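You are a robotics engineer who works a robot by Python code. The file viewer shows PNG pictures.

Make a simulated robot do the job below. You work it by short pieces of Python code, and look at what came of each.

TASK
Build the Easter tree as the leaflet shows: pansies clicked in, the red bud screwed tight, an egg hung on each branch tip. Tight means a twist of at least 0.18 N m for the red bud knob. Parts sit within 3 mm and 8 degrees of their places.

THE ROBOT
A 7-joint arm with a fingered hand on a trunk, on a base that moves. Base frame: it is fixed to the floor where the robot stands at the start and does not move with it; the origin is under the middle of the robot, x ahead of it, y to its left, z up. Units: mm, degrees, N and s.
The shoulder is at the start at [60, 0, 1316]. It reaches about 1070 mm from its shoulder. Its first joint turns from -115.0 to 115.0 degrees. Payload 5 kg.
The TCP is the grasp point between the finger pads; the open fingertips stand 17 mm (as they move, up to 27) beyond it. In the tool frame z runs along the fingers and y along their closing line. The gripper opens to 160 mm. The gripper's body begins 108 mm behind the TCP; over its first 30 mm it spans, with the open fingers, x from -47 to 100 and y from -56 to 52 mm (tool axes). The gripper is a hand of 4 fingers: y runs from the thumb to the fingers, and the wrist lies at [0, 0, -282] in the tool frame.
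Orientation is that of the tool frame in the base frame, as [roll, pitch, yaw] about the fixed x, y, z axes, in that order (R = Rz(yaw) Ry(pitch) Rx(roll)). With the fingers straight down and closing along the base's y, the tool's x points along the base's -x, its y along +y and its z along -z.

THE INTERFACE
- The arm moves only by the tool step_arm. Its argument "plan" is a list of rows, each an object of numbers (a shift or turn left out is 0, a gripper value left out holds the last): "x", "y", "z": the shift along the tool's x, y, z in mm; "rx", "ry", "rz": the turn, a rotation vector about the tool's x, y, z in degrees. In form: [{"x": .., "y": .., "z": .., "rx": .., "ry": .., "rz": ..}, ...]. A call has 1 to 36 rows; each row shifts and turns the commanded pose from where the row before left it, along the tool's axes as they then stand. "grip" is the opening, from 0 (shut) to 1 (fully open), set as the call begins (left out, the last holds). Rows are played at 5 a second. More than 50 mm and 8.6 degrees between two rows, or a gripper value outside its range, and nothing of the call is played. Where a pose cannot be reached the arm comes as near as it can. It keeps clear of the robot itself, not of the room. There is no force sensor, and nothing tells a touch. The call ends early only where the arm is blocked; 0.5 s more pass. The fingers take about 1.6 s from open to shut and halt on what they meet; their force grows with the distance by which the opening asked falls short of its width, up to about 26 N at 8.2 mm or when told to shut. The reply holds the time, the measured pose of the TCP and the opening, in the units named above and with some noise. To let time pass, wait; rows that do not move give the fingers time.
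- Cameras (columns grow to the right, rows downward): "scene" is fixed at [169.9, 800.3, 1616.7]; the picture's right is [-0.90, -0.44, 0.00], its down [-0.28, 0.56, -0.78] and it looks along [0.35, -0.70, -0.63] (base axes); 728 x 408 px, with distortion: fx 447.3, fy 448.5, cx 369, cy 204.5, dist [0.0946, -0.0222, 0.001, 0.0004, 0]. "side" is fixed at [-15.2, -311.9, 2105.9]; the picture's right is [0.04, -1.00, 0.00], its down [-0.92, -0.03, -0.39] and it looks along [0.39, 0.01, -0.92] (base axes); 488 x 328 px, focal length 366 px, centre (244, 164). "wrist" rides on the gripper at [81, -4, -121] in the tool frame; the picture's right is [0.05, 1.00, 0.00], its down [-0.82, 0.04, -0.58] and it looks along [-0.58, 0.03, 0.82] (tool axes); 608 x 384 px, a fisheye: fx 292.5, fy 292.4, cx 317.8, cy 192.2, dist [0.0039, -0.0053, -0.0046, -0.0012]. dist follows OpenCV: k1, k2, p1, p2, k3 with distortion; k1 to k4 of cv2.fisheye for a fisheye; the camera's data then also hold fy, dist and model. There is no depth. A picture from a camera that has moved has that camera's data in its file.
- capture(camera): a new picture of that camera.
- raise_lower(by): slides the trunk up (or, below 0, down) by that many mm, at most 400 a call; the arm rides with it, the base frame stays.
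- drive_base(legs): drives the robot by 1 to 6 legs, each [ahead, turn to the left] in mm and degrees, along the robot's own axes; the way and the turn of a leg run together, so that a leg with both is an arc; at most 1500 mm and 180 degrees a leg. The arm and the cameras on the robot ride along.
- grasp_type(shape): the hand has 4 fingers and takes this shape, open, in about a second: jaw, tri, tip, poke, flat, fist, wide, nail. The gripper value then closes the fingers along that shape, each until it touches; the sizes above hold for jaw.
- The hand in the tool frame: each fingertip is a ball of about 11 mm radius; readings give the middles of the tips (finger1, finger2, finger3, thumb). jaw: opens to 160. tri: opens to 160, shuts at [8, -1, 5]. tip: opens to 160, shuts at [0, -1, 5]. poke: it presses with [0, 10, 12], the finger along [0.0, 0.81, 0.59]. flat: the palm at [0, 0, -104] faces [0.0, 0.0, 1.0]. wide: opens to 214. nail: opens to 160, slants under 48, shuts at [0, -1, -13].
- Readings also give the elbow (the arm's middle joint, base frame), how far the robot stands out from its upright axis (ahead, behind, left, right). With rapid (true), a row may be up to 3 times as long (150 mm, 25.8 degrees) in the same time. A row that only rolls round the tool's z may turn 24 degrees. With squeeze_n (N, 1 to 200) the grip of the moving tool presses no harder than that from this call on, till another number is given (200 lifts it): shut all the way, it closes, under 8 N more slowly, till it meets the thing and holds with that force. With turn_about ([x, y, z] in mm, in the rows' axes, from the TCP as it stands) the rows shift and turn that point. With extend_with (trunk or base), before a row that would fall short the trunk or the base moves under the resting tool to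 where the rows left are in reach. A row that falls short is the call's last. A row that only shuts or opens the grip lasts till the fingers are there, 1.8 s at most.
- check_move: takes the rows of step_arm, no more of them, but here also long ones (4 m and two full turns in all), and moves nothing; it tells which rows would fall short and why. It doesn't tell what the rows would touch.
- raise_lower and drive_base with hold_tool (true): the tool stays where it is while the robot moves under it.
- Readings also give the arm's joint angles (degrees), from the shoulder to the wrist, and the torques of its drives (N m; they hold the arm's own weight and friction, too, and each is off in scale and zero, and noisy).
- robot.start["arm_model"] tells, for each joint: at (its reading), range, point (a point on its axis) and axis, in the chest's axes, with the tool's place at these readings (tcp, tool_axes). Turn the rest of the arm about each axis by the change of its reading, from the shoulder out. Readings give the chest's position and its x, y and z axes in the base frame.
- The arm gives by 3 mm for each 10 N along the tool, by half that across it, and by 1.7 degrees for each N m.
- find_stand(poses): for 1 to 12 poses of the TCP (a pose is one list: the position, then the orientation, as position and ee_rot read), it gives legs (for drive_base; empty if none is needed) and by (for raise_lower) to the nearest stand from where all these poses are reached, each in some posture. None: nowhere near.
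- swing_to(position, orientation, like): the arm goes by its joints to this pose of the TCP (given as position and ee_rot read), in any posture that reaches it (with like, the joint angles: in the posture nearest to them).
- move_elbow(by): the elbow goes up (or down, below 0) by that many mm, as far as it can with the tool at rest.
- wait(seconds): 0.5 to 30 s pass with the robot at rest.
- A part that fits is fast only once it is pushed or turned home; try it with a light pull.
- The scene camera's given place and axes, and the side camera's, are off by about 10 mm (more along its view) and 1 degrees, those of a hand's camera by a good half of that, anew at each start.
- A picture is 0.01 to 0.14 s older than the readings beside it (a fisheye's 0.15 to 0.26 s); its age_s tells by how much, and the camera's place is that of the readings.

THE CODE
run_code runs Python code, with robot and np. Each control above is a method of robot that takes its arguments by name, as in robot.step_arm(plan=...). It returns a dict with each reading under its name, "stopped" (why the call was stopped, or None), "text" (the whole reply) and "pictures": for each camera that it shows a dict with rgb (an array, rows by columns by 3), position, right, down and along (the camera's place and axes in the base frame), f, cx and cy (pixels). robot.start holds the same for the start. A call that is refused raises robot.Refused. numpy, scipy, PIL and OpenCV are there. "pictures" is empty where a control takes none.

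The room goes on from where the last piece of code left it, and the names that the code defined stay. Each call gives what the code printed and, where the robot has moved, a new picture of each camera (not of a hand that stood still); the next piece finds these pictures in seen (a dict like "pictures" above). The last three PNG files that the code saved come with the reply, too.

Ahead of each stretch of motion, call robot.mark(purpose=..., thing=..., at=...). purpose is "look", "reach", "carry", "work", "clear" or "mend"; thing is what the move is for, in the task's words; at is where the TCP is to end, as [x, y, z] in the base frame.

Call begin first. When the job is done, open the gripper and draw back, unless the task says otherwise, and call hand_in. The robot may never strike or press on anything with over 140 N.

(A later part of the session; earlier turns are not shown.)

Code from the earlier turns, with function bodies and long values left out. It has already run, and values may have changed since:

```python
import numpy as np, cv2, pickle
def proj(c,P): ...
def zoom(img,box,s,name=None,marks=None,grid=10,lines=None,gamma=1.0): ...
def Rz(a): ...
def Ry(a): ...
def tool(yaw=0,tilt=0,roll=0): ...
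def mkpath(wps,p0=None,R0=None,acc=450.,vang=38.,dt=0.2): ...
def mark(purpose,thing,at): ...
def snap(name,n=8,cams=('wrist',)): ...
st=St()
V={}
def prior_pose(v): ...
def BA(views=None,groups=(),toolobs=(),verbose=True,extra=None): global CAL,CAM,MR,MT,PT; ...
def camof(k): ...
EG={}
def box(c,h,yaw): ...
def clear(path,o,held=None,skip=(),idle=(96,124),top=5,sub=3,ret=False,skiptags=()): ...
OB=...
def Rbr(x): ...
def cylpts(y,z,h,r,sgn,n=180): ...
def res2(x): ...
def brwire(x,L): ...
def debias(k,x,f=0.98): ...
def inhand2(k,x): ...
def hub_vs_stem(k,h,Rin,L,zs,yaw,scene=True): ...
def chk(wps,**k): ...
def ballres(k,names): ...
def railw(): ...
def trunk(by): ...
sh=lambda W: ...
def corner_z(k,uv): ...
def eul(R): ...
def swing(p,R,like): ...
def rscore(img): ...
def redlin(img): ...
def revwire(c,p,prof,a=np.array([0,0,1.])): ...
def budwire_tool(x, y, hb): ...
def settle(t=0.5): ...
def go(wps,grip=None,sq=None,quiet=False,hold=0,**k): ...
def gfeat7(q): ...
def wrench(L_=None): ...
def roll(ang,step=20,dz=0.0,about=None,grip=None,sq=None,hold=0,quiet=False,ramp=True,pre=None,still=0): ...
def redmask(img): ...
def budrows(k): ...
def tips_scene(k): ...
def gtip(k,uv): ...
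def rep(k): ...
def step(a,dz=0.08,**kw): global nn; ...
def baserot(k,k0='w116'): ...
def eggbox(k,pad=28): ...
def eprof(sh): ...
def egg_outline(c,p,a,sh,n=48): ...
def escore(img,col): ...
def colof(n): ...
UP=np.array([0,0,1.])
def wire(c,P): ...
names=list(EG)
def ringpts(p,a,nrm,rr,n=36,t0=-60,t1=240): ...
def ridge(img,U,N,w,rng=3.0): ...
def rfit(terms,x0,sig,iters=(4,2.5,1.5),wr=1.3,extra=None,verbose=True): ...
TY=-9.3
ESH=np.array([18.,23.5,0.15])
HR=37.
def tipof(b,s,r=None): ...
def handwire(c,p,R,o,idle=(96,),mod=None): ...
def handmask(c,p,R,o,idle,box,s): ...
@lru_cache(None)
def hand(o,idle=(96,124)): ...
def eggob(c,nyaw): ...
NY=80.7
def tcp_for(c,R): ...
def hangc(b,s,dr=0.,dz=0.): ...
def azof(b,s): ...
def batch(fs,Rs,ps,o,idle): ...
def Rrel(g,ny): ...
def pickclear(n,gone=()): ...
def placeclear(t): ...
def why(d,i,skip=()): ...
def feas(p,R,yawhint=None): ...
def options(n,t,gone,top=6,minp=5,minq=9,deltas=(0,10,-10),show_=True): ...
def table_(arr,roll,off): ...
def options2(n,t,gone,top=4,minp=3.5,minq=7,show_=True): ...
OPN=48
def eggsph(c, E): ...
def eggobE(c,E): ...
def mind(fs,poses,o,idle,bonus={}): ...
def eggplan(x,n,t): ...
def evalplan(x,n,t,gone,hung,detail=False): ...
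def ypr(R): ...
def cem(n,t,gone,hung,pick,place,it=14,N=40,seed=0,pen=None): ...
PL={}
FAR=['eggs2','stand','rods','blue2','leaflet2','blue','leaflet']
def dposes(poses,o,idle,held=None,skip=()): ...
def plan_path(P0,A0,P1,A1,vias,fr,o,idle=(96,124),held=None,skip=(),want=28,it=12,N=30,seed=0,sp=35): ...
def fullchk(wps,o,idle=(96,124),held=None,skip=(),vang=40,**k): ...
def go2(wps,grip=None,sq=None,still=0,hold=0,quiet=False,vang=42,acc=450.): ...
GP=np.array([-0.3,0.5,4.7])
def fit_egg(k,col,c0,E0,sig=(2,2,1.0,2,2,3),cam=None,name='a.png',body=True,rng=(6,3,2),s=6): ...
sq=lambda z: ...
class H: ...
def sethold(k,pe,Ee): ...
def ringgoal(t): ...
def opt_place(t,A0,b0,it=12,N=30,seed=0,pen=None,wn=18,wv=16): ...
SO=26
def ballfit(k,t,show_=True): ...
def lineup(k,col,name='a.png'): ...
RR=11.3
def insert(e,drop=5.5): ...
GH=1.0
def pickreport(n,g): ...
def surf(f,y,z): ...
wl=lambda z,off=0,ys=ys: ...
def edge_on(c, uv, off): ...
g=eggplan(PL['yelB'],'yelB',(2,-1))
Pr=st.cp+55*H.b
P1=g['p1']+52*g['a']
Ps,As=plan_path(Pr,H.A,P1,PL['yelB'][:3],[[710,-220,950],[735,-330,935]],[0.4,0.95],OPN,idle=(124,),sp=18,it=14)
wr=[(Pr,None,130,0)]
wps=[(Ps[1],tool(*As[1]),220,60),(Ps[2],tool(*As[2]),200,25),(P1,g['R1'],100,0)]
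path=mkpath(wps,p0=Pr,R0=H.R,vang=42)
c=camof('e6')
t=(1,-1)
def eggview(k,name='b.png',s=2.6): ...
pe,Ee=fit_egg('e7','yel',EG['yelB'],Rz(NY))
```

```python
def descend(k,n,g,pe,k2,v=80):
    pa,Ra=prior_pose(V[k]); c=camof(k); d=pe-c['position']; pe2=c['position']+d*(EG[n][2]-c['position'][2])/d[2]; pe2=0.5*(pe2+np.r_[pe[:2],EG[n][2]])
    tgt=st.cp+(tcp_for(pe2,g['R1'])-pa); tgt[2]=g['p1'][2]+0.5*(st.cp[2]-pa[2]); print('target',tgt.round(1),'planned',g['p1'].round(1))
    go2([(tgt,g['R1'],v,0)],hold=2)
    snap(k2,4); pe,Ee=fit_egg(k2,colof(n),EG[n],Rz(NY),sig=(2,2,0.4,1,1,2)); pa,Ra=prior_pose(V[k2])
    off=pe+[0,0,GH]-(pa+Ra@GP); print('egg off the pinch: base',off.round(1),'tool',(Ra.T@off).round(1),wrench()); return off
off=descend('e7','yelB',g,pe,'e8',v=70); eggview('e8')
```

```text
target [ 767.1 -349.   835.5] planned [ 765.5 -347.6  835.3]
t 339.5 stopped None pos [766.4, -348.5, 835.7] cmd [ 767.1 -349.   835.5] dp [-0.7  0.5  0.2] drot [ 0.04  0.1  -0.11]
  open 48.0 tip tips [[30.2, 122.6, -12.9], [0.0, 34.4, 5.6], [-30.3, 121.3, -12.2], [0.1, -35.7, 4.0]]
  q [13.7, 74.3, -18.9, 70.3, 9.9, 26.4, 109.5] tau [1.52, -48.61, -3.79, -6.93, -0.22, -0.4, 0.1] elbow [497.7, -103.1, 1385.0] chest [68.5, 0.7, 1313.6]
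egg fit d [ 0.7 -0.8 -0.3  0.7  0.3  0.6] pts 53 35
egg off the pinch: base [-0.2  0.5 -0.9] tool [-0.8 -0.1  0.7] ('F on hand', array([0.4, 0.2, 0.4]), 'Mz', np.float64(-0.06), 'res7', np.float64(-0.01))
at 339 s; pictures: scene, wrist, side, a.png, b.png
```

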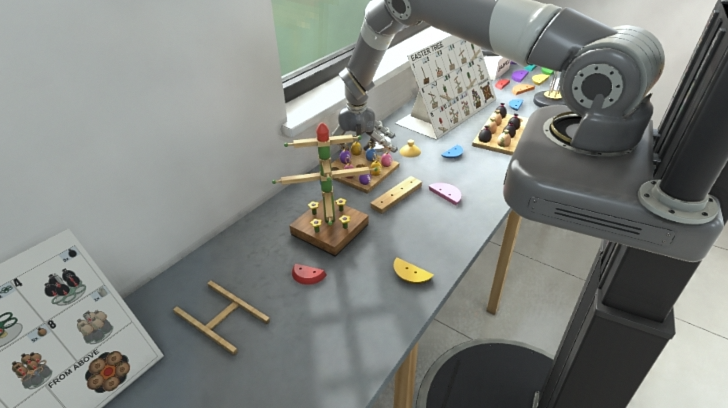

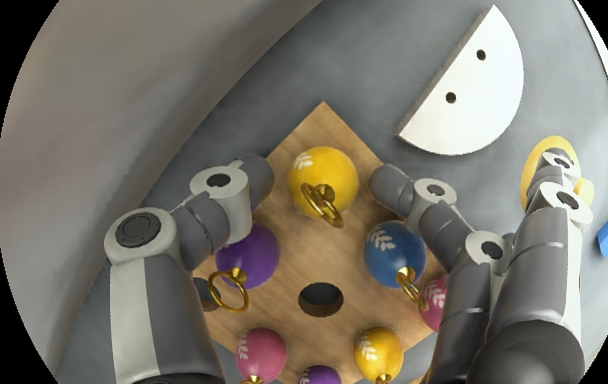

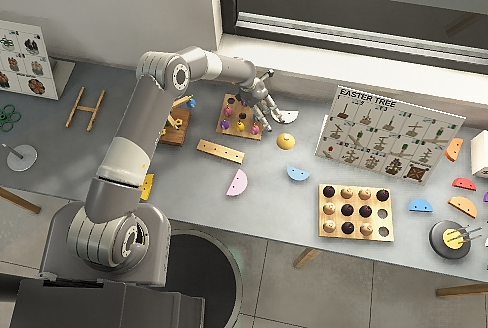

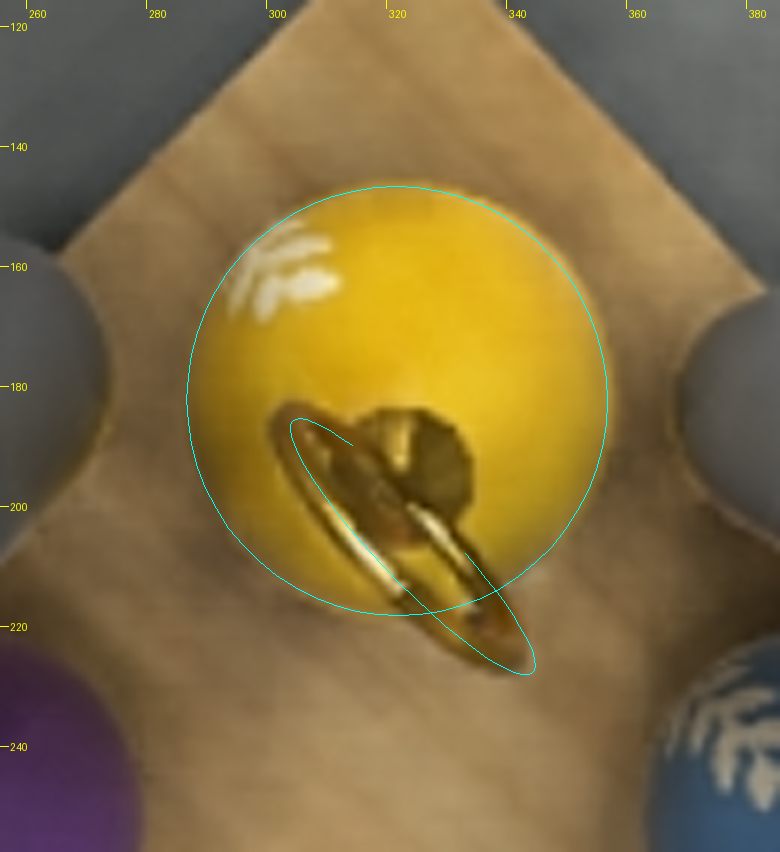

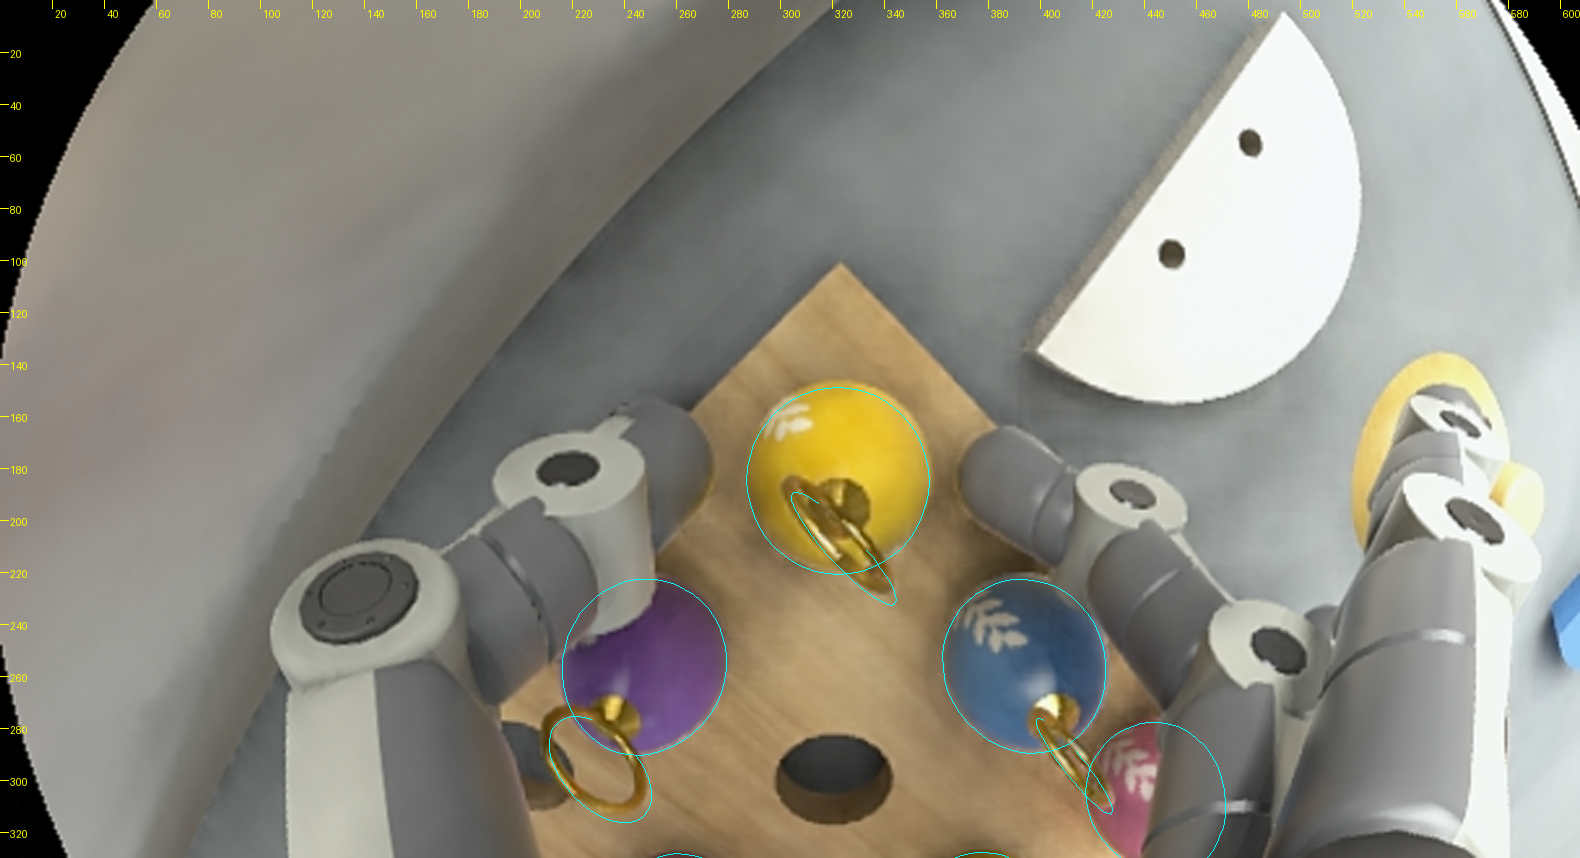

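```python
def prehold(k,n,off):
    pa,Ra=prior_pose(V[k]); o=Ra.T@off; o[1]=0; pe=pa+Ra@(GP+o)-[0,0,GH]; sethold(k,pe,Rz(NY)); OB.pop('egg_'+n,None)
prehold('e8','yelB',off); print(H.c,H.ring)
opt_place((2,-1),[260,-33,11],g['b'],wn=14,wv=14,it=16,N=36)
A0=ypr(st.cR); Pl=st.cp+[-6,0,62]
clear([(st.cp,st.cR),(st.cp+[0,0,14],st.cR),(Pl,st.cR)],34,sub=8,held=H.sph,top=6)
Ps,As=plan_path(Pl,A0,H.p+(SO+12)*H.u,H.A,[[700,-330,950],[570,-200,965]],[0.2,0.75],34,idle=(96,),held=H.sph,sp=25,it=14)
wps=[(st.cp+[0,0,14],st.cR,50,6),(Pl,st.cR,140,22),(Ps[1],tool(*As[1]),220,50),(Ps[2],tool(*As[2]),220,50),(Ps[3],H.R,180,10),(H.p+SO*H.u,H.R,60,0)]
path=fullchk(wps,34,idle=(96,),held=H.sph,vang=42); print(dposes(path,34,(96,),H.sph).round(0))
```

```text
[-1.42746797  0.50116168  6.3561472 ] [ 10.1580235    0.45817938 -28.78321165]
   place [261. -33.  11.] [(14.6, 'br4', 'cam'), (14.8, 'br4', 'cam'), (15.0, 'br2', 'fd'), (21.1, 'br3', 'idle30')] own 3.9 n 18 v 18 ret [ 0.88  0.35 -0.33] [-0.48 -0.81 -0.33]
clear [(-9.0, 'tray', 'held', np.float64(0.0)), (4.7, 'table', 'held', np.float64(0.0)), (6.8, 'egg_blueR', 'idleP-30', np.float64(0.0)), (8.3, 'sill', 'cam', np.float64(0.0)), (9.9, 'egg_purpB', 'tm', np.float64(0.0)), (13.9, 'egg_pinkF', 'idle-30', np.float64(0.0))]
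T 3.5 L 365 [23. 33. 51. 39. 39. 38. 46. 45. 39. 33. 19.]
[[761.0, -349.0, 897.0], [715.0, -297.0, 940.0], [615.0, -192.0, 945.0], [546.0, -72.0, 948.0]] [[123.0, -18.0, -0.0], [156.0, -22.0, 3.0], [206.0, -27.0, 7.0], [261.0, -33.0, 11.0]]
clear [(-9.0, 'tray', 'held', np.float64(0.0)), (4.7, 'table', 'held', np.float64(0.0)), (6.8, 'egg_blueR', 'idleP-30', np.float64(0.0)), (7.2, 'br2', 'held', np.float64(1.0)), (8.3, 'sill', 'cam', np.float64(0.0))]
22 rows ok
[-9. -2. 15. 17. 23. 23. 31. 43. 47. 38. 39. 38. 41. 51. 45. 41. 38. 36. 33. 28. 17. 11.  7.]
at 339 s; pictures: scene, wrist, side
```

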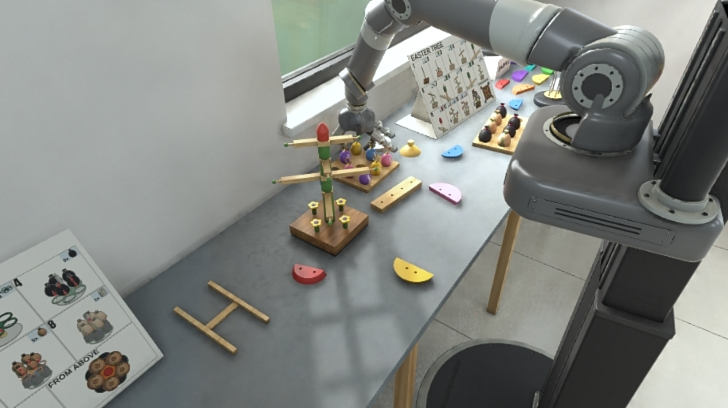

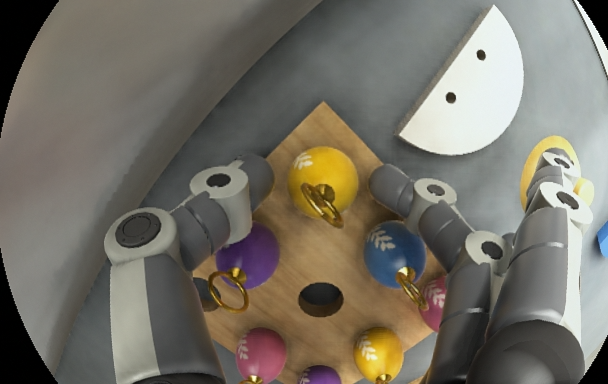

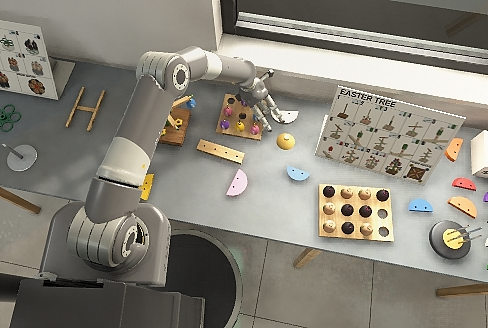

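```python
mark('carry','yellow egg',H.p)
go2(wps,grip=0,sq=8,still=4,hold=2)
snap('e9',6,('wrist','scene','side')); e=lineup('e9','yel')
c=CAM['S']; pa,Ra=prior_pose(V['e9']); rc=pa+Ra@H.ring; E=Ra@H.E
zoom(V['e9_scene']['rgb'],(345,140,415,210),12,'b.png',grid=10,lines=[proj(c,ringpts(rc,E[:,2],E[:,0],RR,48,0,360)[0]),wire(c,egg_outline(c,pa+Ra@H.c,E[:,2],ESH)[0])],marks=proj(c,tipof(2,-1)))
```

```text
t 346.1 stopped None pos [556.7, -63.8, 948.8] cmd [555.9 -64.3 948.1] dp [0.8 0.5 0.7] drot [ 0.5  -0.04 -0.02]
  open 30.9 tip tips [[30.3, 94.6, 5.9], [0.5, 25.3, 5.5], [-29.2, 100.8, 2.0], [-0.2, -28.8, 3.6]]
  q [81.5, 69.2, 55.5, 125.4, -60.3, 25.4, 12.8] tau [2.08, -30.26, 15.56, 0.41, 0.28, -0.72, 0.01] elbow [219.3, -359.1, 1429.8] chest [68.2, 0.6, 1314.1]
egg fit d [ 0.2 -0.2 -1.6  0.3  0.1 -2.7] pts 41 43
ball: px off [ 2.2 -1.7] shift [1.  0.5 0.1] size fit [ 1.3  0.5 -0.9]
ring from ball: out 15.7 side 0.5 up -1.0 n 19
at 346 s; pictures: scene, wrist, side, a.png, b.png
```

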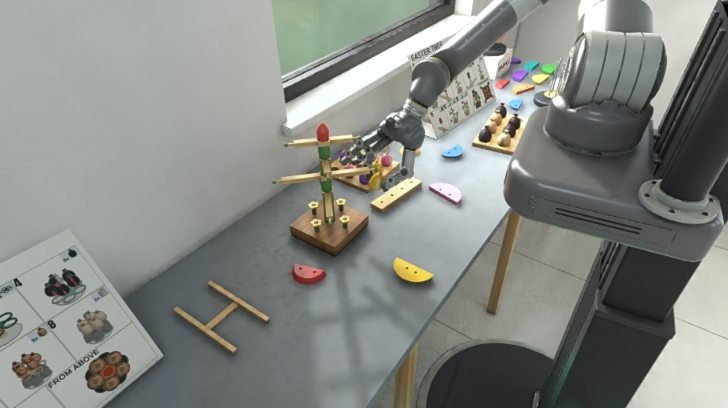

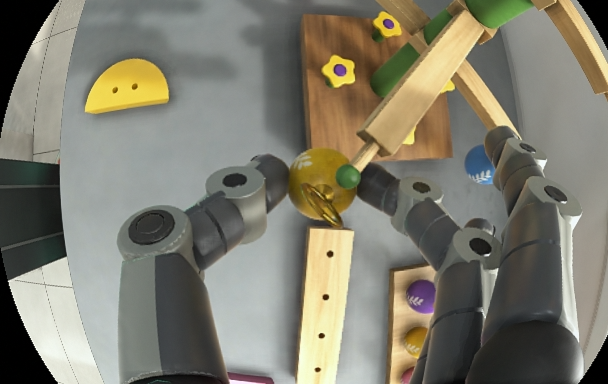

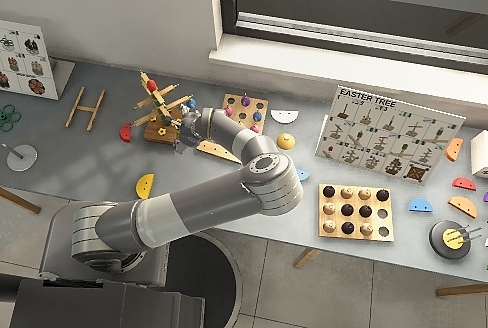

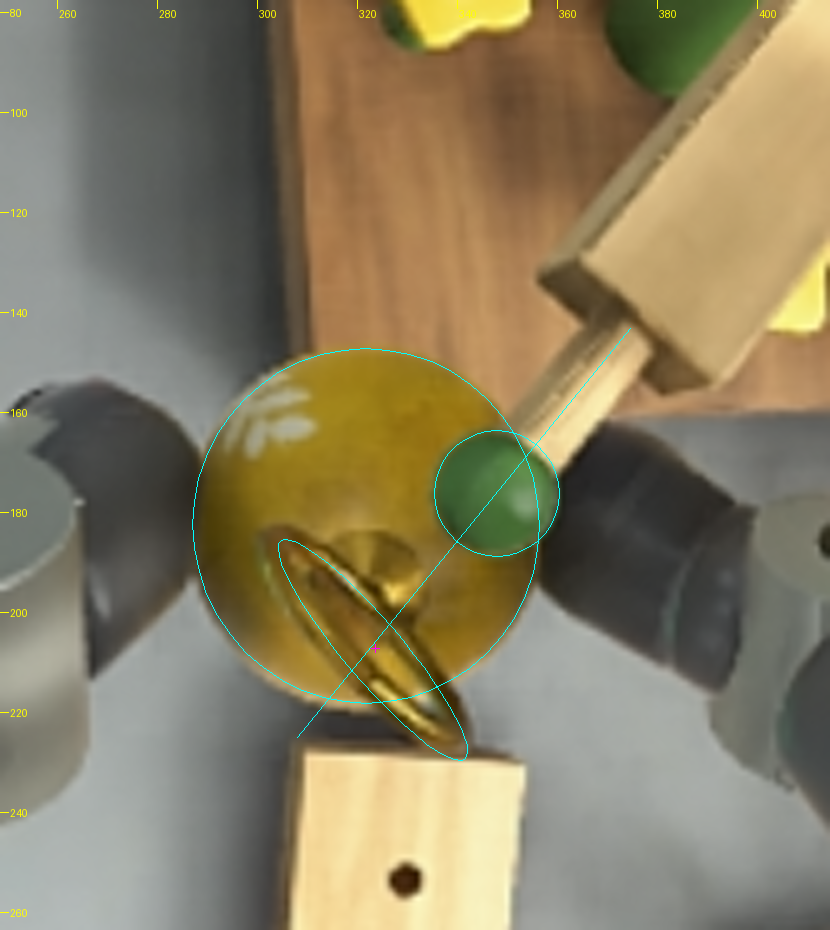

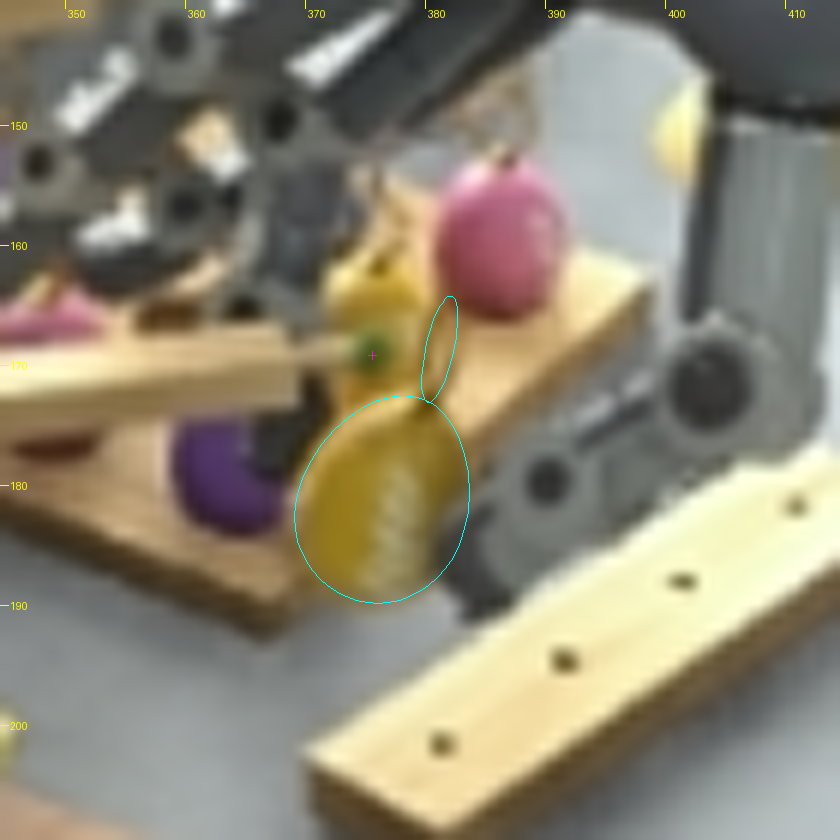

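```python
v=np.cross(UP,H.u); insert(15.7*H.u-1.2*v-0.7*UP,drop=5)
snap('e10',6,('wrist','scene')); e=lineup('e10','yel'); print(wrench())
zoom(V['e10']['rgb'],(280,150,370,250),10,'b.png',grid=10,gamma=0.8)
```

```text
t 347.5 stopped None pos [578.7, -47.7, 943.9] cmd [578.1 -48.7 943.8] dp [0.6 1.  0.1] drot [-0.02 -0.12 -0.03]
  open 30.9 tip tips [[30.3, 94.6, 5.9], [0.5, 25.3, 5.5], [-29.2, 100.8, 2.0], [-0.2, -28.8, 3.6]]
  q [76.9, 70.1, 54.9, 123.3, -63.0, 24.0, 18.2] tau [1.41, -31.52, 15.46, 0.22, 0.18, -0.78, 0.08] elbow [243.3, -353.0, 1425.7] chest [69.0, -0.4, 1318.5]
egg fit d [-0.   0.1 -0.  -3.3 -1.6  0.7] pts 30 35
ball: px off [ 2.7 -1.1] shift [1.1 0.2 0. ] size fit [ 1.3 -0.2 -2.1]
ring from ball: out -12.4 side -1.2 up -5.4 n 18
('F on hand', array([-0.3,  0.2, -1.2]), 'Mz', np.float64(-0.16), 'res7', np.float64(-0.12))
at 348 s; pictures: scene, wrist, side, a.png, b.png
```

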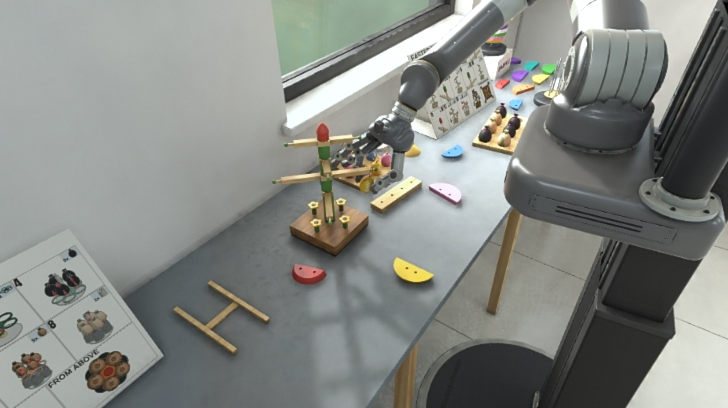

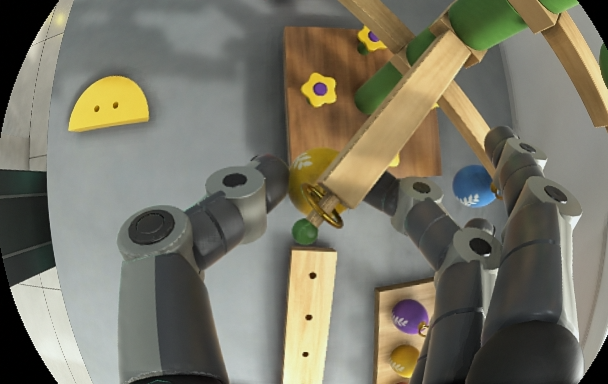

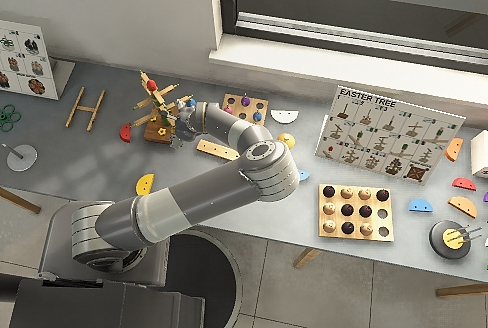

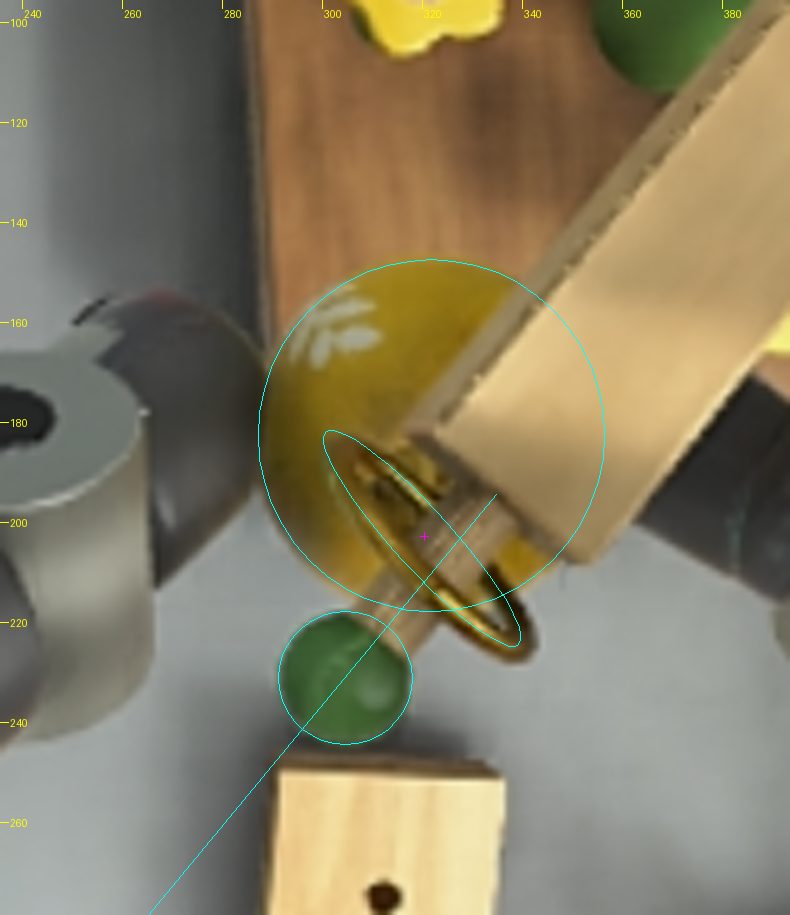

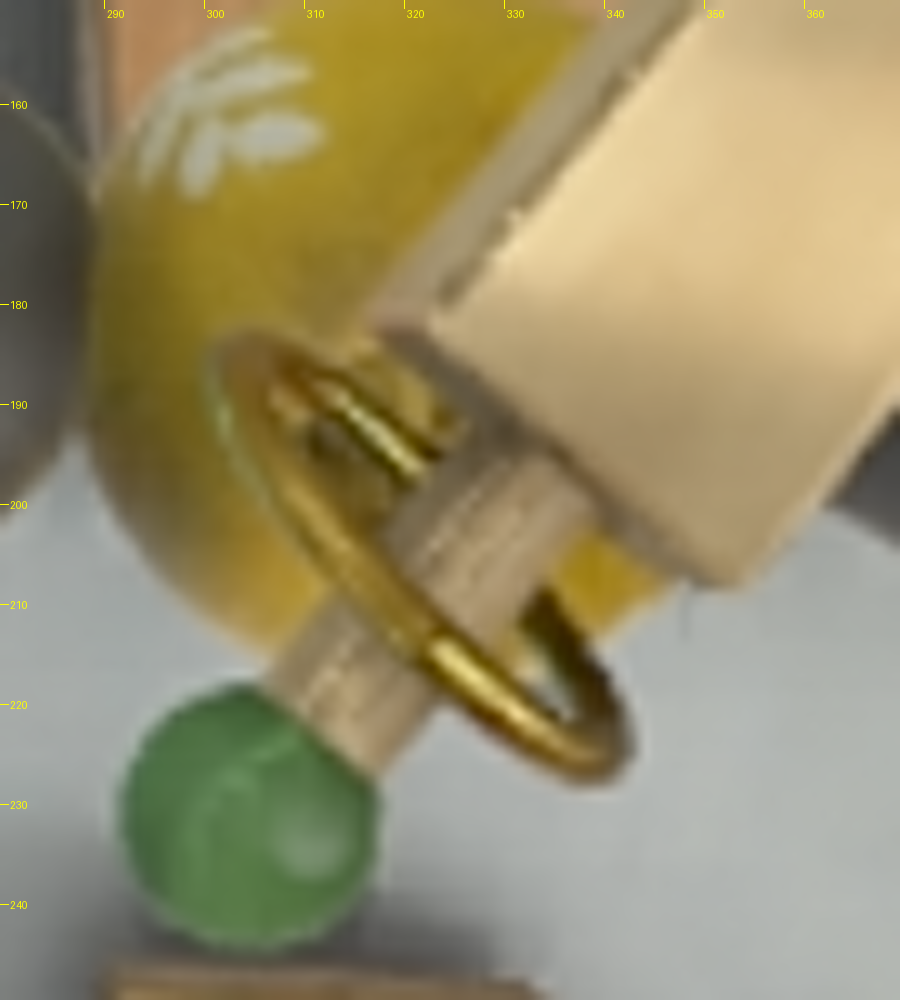

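```python
def best_retreat(t,o,b0,L=55,nxt=None,it=8):
    az=azof(*t); own={'own':eggob(hangc(*t),az)}; f2={k:f for k,f in OB.items() if k not in FAR and not k.startswith('hung%d%+d'%t) and f(st.cp[None])[0]<260}; rs=np.random.RandomState(0)
    def cost(b,detail=False):
        b=b/np.linalg.norm(b); o2=mind(f2,[(st.cp+s*b,st.cR) for s in (0,15,35,L)],o,(96,124)); d=[mind(own,[(st.cp+s*b,st.cR)],o,(110,))[0][0] for s in (8,16,26,38,L)]
        if detail: print('retreat',b.round(2),np.round(d,1),[(round(float(v[0]),1),v[1],v[2]) for v in sorted(o2)[:3]])
        return np.sum(np.exp(-(np.array([v[0] for v in o2])-10)/4))+0.3*np.sum(np.exp(-(np.array(d)-[6,6,7,10,18])/3))+(0 if nxt is None else 0.25*(1-b@nxt/np.linalg.norm(nxt)))
    m=np.array(b0,float); s=np.full(3,0.3); best=(cost(m),m.copy())
    for k in range(it):
        X=m+s*rs.randn(20,3); X/=np.linalg.norm(X,axis=1)[:,None]; X[0]=best[1]; c=np.array([cost(x) for x in X]); oo=c.argsort()[:5]; best=(c[oo[0]],X[oo[0]].copy()); m=X[oo].mean(0); s=0.6*s+0.4*X[oo].std(0)*1.2
    cost(best[1],True); return best[1]/np.linalg.norm(best[1])
OB['hung2-1']=eggob(hangc(2,-1),azof(2,-1))
PL['blueR']=cem('blueR',(1,1),['blueL','yelB'],[(1,-1),(2,-1)],(213,16,1),(256,23,4),it=12)
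g=eggplan(PL['blueR'],'blueR',(1,1)); pickreport('blueR',g); P1=g['p1']+52*g['a']
b=best_retreat((2,-1),60,H.b,nxt=P1-st.cp); Pr=st.cp+55*b
Ps,As=plan_path(Pr,H.A,P1,PL['blueR'][:3],[[590,-200,960],[680,-320,935]],[0.4,0.95],OPN,idle=(124,),sp=18,it=14)
wr=[(Pr,None,130,0)]
wps=[(Ps[1],tool(*As[1]),220,60),(Ps[2],tool(*As[2]),200,25),(P1,g['R1'],100,0)]
path=mkpath(wps,p0=Pr,R0=H.R,vang=42); print(dposes(path,OPN,(124,)).round(0),chk(wr+wps+[(g['p1'],None,80,0)],vang=42))
```

```text
blueR (1, 1) cost 5.18 pick [208.  13.  -2.] appr [-0.36  0.02] place [260.  24.   1.] dev [ 6.  9. 11.] ret [ 0.73 -0.48  0.48]
   pick [(5.5, 'yelF', 'tm'), (6.6, 'yelF', 'tm'), (8.9, 'white', 'idle30')]
   place [(16.2, 'br3', 'palm'), (16.6, 'br3', 'box2'), (18.6, 'br1', 'fd')] own 7.2 n 14 v 11
   q [ 15.  85. -27.  48.   1.  71.  10.] [-40.  58. -19. 101. -17.  42.  31.]
clear [(3.3, 'tray', 'ftip', np.float64(1.0)), (4.9, 'egg_blueR', 'ftip', np.float64(0.93)), (5.4, 'egg_yelF', 'tm', np.float64(0.93)), (9.3, 'sill', 'cam', np.float64(1.0)), (16.4, 'egg_pinkF', 'ttip', np.float64(0.79)), (17.0, 'table', 'ftip', np.float64(1.0)), (17.0, 'white', 'fd', np.float64(1.0)), (18.0, 'wall', 'cam', np.float64(1.0))]
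clear [(3.5, 'tray', 'ftip', np.float64(0.0)), (6.6, 'egg_yelF', 'tm', np.float64(0.0)), (7.6, 'white', 'idle30', np.float64(0.0)), (9.3, 'sill', 'cam', np.float64(0.0)), (11.0, 'table', 'idle30', np.float64(0.0)), (17.8, 'egg_pinkF', 'ttip', np.float64(0.0))]
retreat [-0.54 -0.79  0.29] [ 7.7 10.7 16.1 18.7 26.7] [(14.2, 'br4', 'cam'), (19.8, 'br3', 'idle30'), (23.8, 'br2', 'ftip')]
T 2.1 L 318 [34. 42. 58. 62. 52. 43. 36. 42. 30. 28. 26. 19.]
[[548.0, -92.0, 960.0], [599.0, -195.0, 939.0], [686.0, -340.0, 918.0], [689.0, -337.0, 887.0]] [[261.0, -33.0, 11.0], [243.0, -18.0, 7.0], [213.0, 9.0, -1.0], [208.0, 13.0, -2.0]]
[23. 30. 37. 57. 58. 52. 37. 40. 32. 27. 25. 19. 17.] ok
at 348 s; pictures: scene, wrist, side
```

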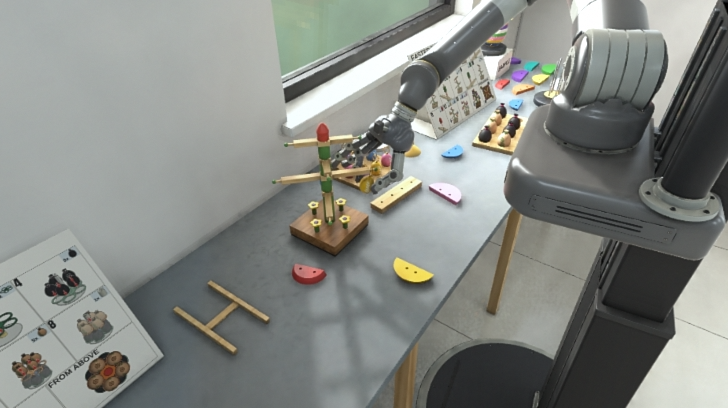

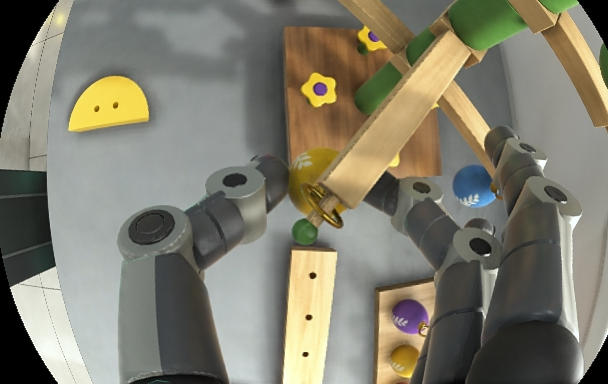

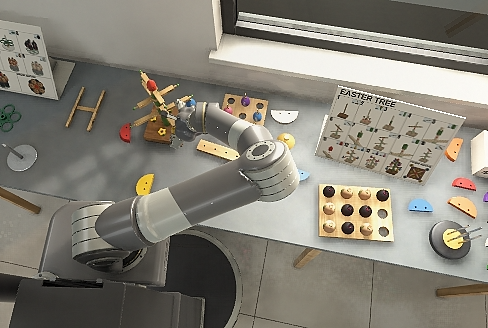

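```python
PL['yelF']=cem('yelF',(2,1),['blueL','yelB'],[(1,-1),(2,-1)],(115,21,0),(250,26,0),it=14)
g=eggplan(PL['yelF'],'yelF',(2,1)); pickreport('yelF',g); P1=g['p1']+52*g['a']
b=best_retreat((2,-1),60,H.b,nxt=P1-st.cp); Pr=st.cp+55*b
Ps,As=plan_path(Pr,H.A,P1,PL['yelF'][:3],[[570,-190,960],[640,-265,935]],[0.45,0.97],OPN,idle=(124,),sp=18,it=14)
wr=[(Pr,None,130,0)]
wps=[(Ps[1],tool(*As[1]),220,60),(Ps[2],tool(*As[2]),200,25),(P1,g['R1'],100,0)]
path=mkpath(wps,p0=Pr,R0=H.R,vang=42); print(dposes(path,OPN,(124,)).round(0),chk(wr+wps+[(g['p1'],None,80,0)],vang=42))
```

```text
yelF (2, 1) cost 1.32 pick [108.  22.   0.] appr [-0.05  0.22] place [247.  26.   0.] dev [-2.  3.  3.] ret [ 0.37  0.48 -0.8 ]
   pick [(9.3, 'own', 'ftip'), (10.0, 'tray', 'ttip'), (10.1, 'tray', 'ttip')]
   place [(18.9, 'br2', 'td'), (19.1, 'wall', 'idle30'), (23.4, 'br4', 'box2')] own 5.3 n 4 v 3
   q [ 28.  78. -11.  61.   8.  73.  92.] [-26.  69. -17.  63. -26.  77.  20.]
clear [(4.0, 'tray', 'ttip', np.float64(1.0)), (5.3, 'egg_yelF', 'ftip', np.float64(1.0)), (17.7, 'table', 'ttip', np.float64(1.0)), (18.5, 'egg_pinkL', 'td', np.float64(1.0)), (21.5, 'egg_pinkF', 'idleP30', np.float64(1.0)), (23.2, 'egg_purpB', 'tm', np.float64(1.0)), (23.3, 'egg_purpF', 'ttip', np.float64(0.86)), (32.8, 'rack', 'idle-30', np.float64(1.0))]
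clear [(4.1, 'tray', 'ttip', np.float64(0.0)), (10.1, 'table', 'idle30', np.float64(0.0)), (16.0, 'rack', 'idle-30', np.float64(0.0)), (18.1, 'egg_pinkF', 'idleP30', np.float64(0.0)), (22.8, 'egg_pinkL', 'tm', np.float64(0.0)), (23.0, 'egg_purpF', 'ttip', np.float64(0.0))]
retreat [-0.54 -0.79  0.29] [ 7.7 10.7 16.1 18.7 26.7] [(14.2, 'br4', 'cam'), (19.8, 'br3', 'idle30'), (23.8, 'br2', 'ftip')]
T 3.8 L 234 [31. 29. 30. 32. 29. 33. 50. 63. 45. 34. 26. 22.]
[[548.0, -92.0, 960.0], [598.0, -190.0, 946.0], [629.0, -258.0, 925.0], [655.0, -260.0, 887.0]] [[261.0, -33.0, 11.0], [188.0, -7.0, 6.0], [133.0, 13.0, 2.0], [108.0, 22.0, 0.0]]
[23. 26. 31. 29. 29. 30. 33. 31. 29. 30. 37. 47. 60. 65. 55. 46. 39. 34. 32. 29. 26. 23. 22. 22. 22. 17. 15.] ok
at 348 s; pictures: scene, wrist, side
```

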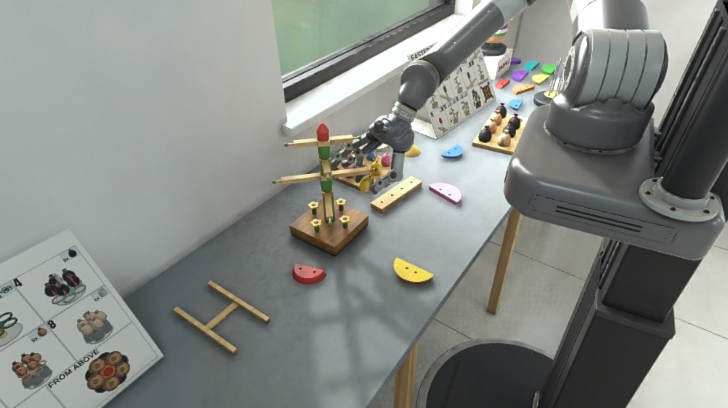

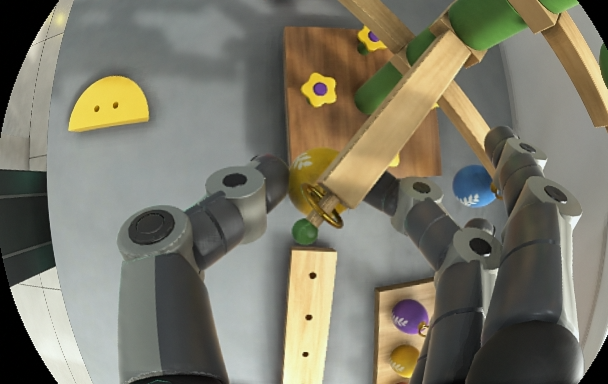

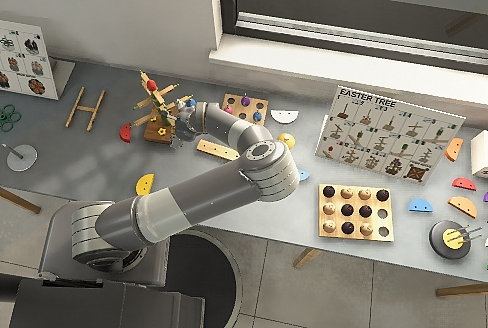

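```python
def hungview(k,t,name,s=4.5):
    c=camof(k); u=proj(c,hangc(*t)+[0,0,15])[0]; uu=Rz(azof(*t))[:,0]
    zoom(V[k]['rgb'],(u[0]-80,u[1]-80,u[0]+80,u[1]+80),s,name,grid=20,lines=[wire(c,egg_outline(c,hangc(*t),UP,ESH)[0])])
wps=[([592,-200,955],tool(185,-5,5),220,60),([642,-254,930],tool(116,20,0),220,25),(P1,g['R1'],110,0)]
path=mkpath(wps,p0=Pr,R0=H.R,vang=42); d=dposes(path,OPN+6,(124,)); ok=chk(wr+wps+[(g['p1'],None,80,0)],vang=42); print(d.round(0),ok)
if ok=='ok' and d[:-3].min()>19:
    mark('clear','yellow egg',Pr)
    go2(wr,grip=60/160,still=4,hold=1)
    snap('e11',1,('wrist','scene')); hungview('e11',(2,-1),'c.png')
    mark('reach','yellow egg',g['p1'])
    go2(wps,grip=OPN/160,hold=2)
    snap('e12',6); pe,Ee=fit_egg('e12','yel',EG['yelF'],Rz(NY)); eggview('e12'); print(wrench())
```

```text
[25. 28. 34. 32. 32. 34. 37. 37. 37. 38. 45. 55. 67. 74. 65. 56. 48. 43. 40. 39. 31. 23. 18.] ok
t 350.7 stopped None pos [549.1, -91.4, 960.4] cmd [548.3 -92.  959.9] dp [0.8 0.6 0.5] drot [-0.04 -0.2  -0.09]
  open 58.6 tip tips [[30.2, 124.5, -14.8], [-0.4, 40.1, 7.0], [-29.7, 124.3, -14.6], [-0.7, -41.8, 4.4]]
  q [86.6, 70.0, 58.0, 124.9, -60.9, 30.4, 7.9] tau [1.49, -28.89, 15.17, -0.2, 0.29, -0.42, -0.08] elbow [186.4, -368.0, 1429.7] chest [69.1, -0.3, 1318.4]
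t 355.6 stopped None pos [654.9, -260.3, 887.8] cmd [ 655.4 -260.4  886.9] dp [-0.5  0.1  0.9] drot [ 0.2   0.13 -0.08]
  open 46.8 tip tips [[30.2, 125.0, -15.1], [0.1, 33.4, 6.4], [-29.5, 123.1, -13.0], [0.4, -37.0, 3.8]]
  q [40.9, 70.1, 13.4, 69.1, -18.5, 69.9, 108.6] tau [2.03, -49.07, 6.38, -6.79, 0.3, 0.74, 0.18] elbow [420.6, -241.5, 1410.1] chest [69.4, -1.6, 1314.8]
egg fit d [ 1.1 -0.5 -0.   0.8  2.3 -4.4] pts 54 41
('F on hand', array([-0.1,  0.3, -0.3]), 'Mz', np.float64(0.06), 'res7', np.float64(0.06))
at 356 s; pictures: scene, wrist, side, c.png, a.png, b.png
```

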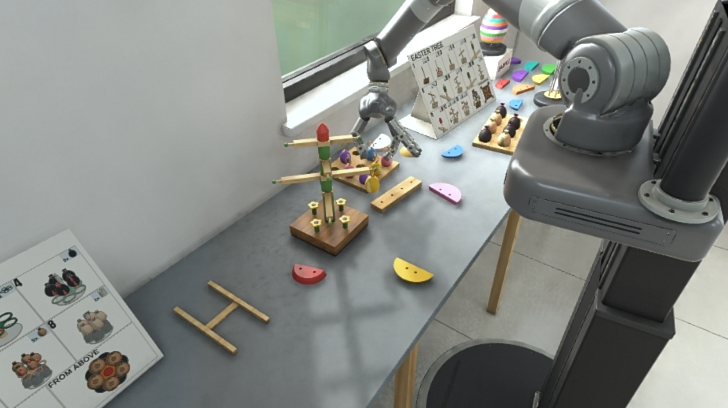

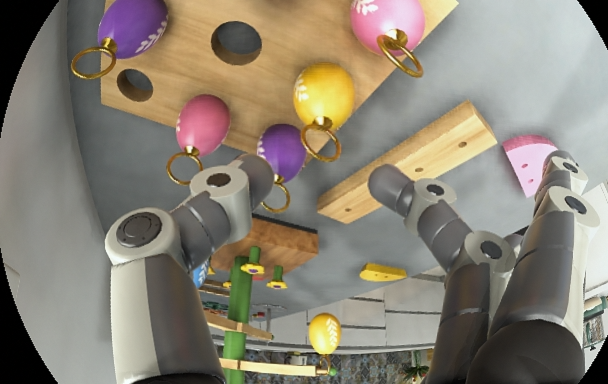

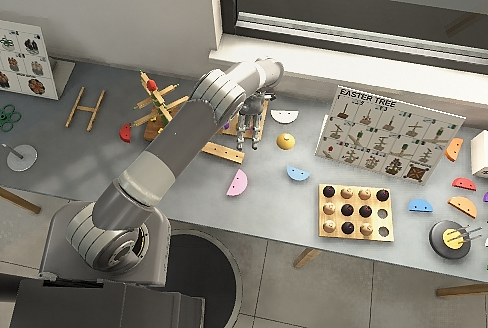

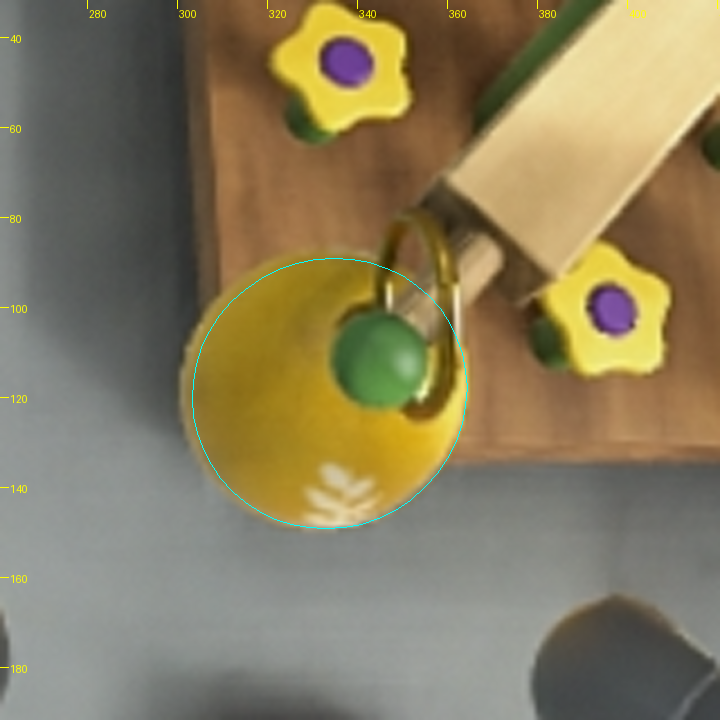

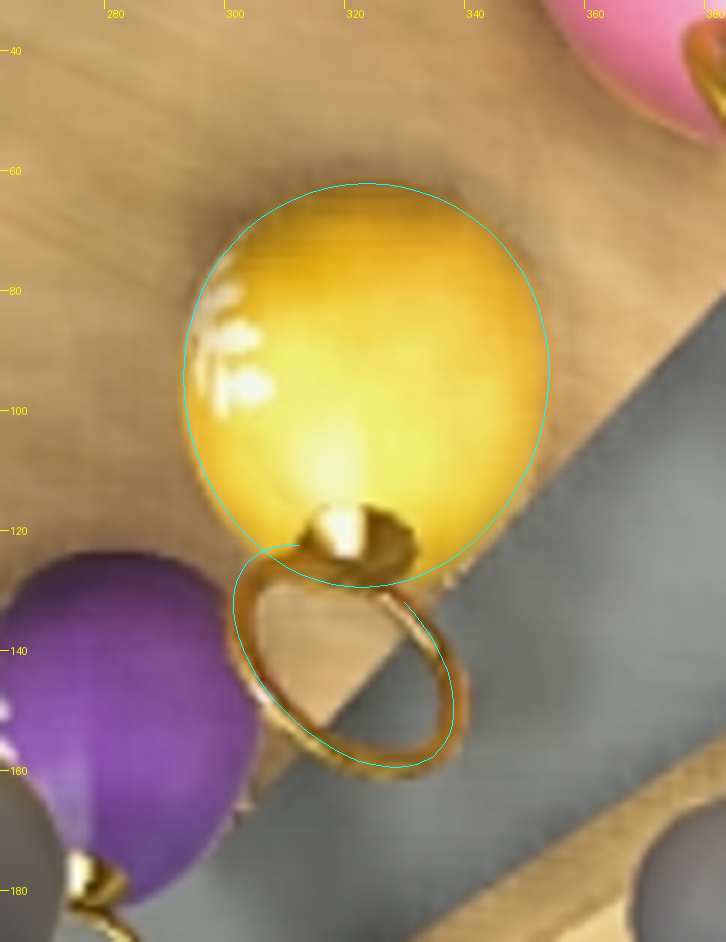

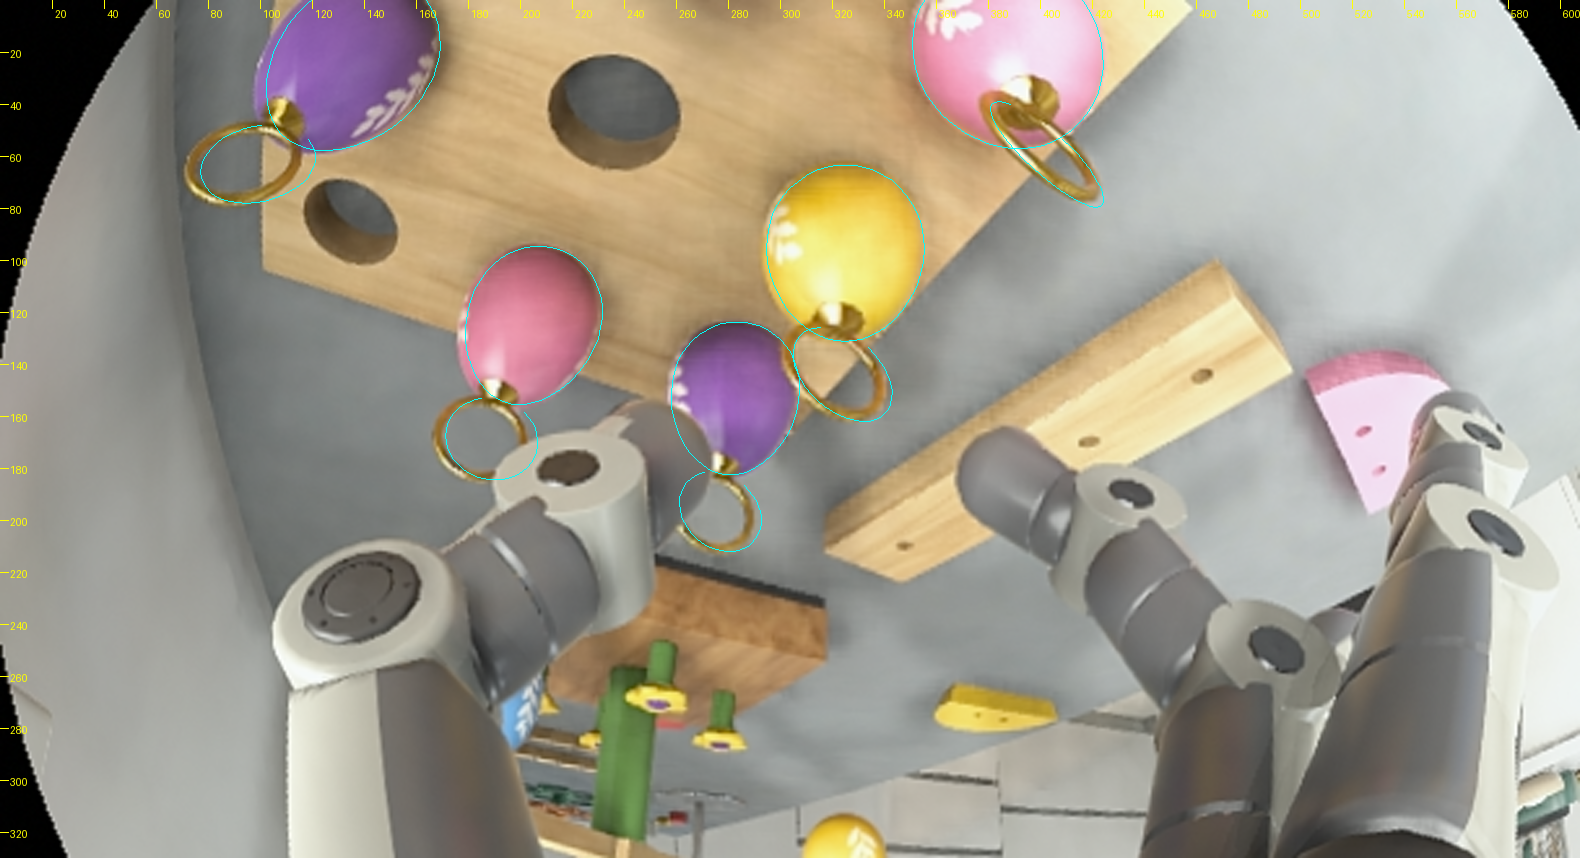

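```python
off=descend('e12','yelF',g,pe,'e13',v=90)
def prehold(k,n,off):
    pa,Ra=prior_pose(V[k]); o=Ra.T@off; o[1]=0; pe=pa+Ra@(GP+o)-[0,0,GH]; sethold(k,pe,Rz(TY)@Ry(2.0)@Rz(90)); OB.pop('egg_'+n,None)
prehold('e13','yelF',off); print(H.c,H.ring)
opt_place((2,1),[245,26,0],[0.2,0.9,0.3],wn=14,wv=14,it=12,N=30)
A0=ypr(st.cR); Pl=st.cp+[-3,0,62]; S1=H.p+(SO+4)*H.u
Ps,As=plan_path(Pl,A0,S1,H.A,[[690,-170,1080],[750,0,1160],[745,160,1060]],[0.25,0.6,0.95],34,idle=(98,),held=H.sph,sp=25,it=20,N=36)
```

```text
target [ 659.8 -271.7  834.4] planned [ 658.1 -272.   834.9]
t 356.8 stopped None pos [660.1, -272.3, 835.9] cmd [ 659.8 -271.7  834.4] dp [ 0.3 -0.6  1.5] drot [0.2  0.13 0.02]
  open 46.8 tip tips [[30.2, 125.0, -15.1], [0.1, 33.4, 6.4], [-29.5, 123.1, -13.0], [0.4, -37.0, 3.8]]
  q [40.2, 77.8, 12.2, 61.1, -18.4, 70.2, 106.8] tau [1.8, -50.21, 5.55, -6.34, 0.29, 0.78, 0.23] elbow [432.6, -240.2, 1359.2] chest [69.3, -1.8, 1314.8]
egg fit d [ 1.  -0.3 -0.3 -0.8  1.3 -4.6] pts 45 46
egg off the pinch: base [-0.8  0.5 -0.8] tool [-0.4  0.6  1. ] ('F on hand', array([0.3, 0.1, 0.2]), 'Mz', np.float64(0.11), 'res7', np.float64(0.11))
[-0.33734641  0.49297232  6.61848029] [-13.86585661  -0.39740042 -27.80805959]
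   place [244.  25.   0.] [(17.8, 'wall', 'idle30'), (18.4, 'br2', 'td'), (22.9, 'br4', 'box2'), (23.0, 'br4', 'box2')] own 7.6 n 2 v 4 ret [0.68 0.63 0.38] [0.15 0.91 0.38]
T 4.9 L 840 [37. 38. 51. 68. 62. 56. 51. 47. 42. 37. 33. 31. 30. 31. 33. 37. 39. 38. 38. 32. 28. 41. 43. 46. 43. 37. 31. 16.]
[[657.0, -272.0, 896.0], [676.0, -156.0, 1089.0], [711.0, 57.0, 1215.0], [773.0, 186.0, 978.0], [777.0, 104.0, 946.0]] [[108.0, 22.0, 0.0], [142.0, 23.0, 0.0], [195.0, 24.0, 0.0], [234.0, 25.0, 0.0], [244.0, 25.0, 0.0]]
at 357 s; pictures: scene, wrist, side, a.png
```

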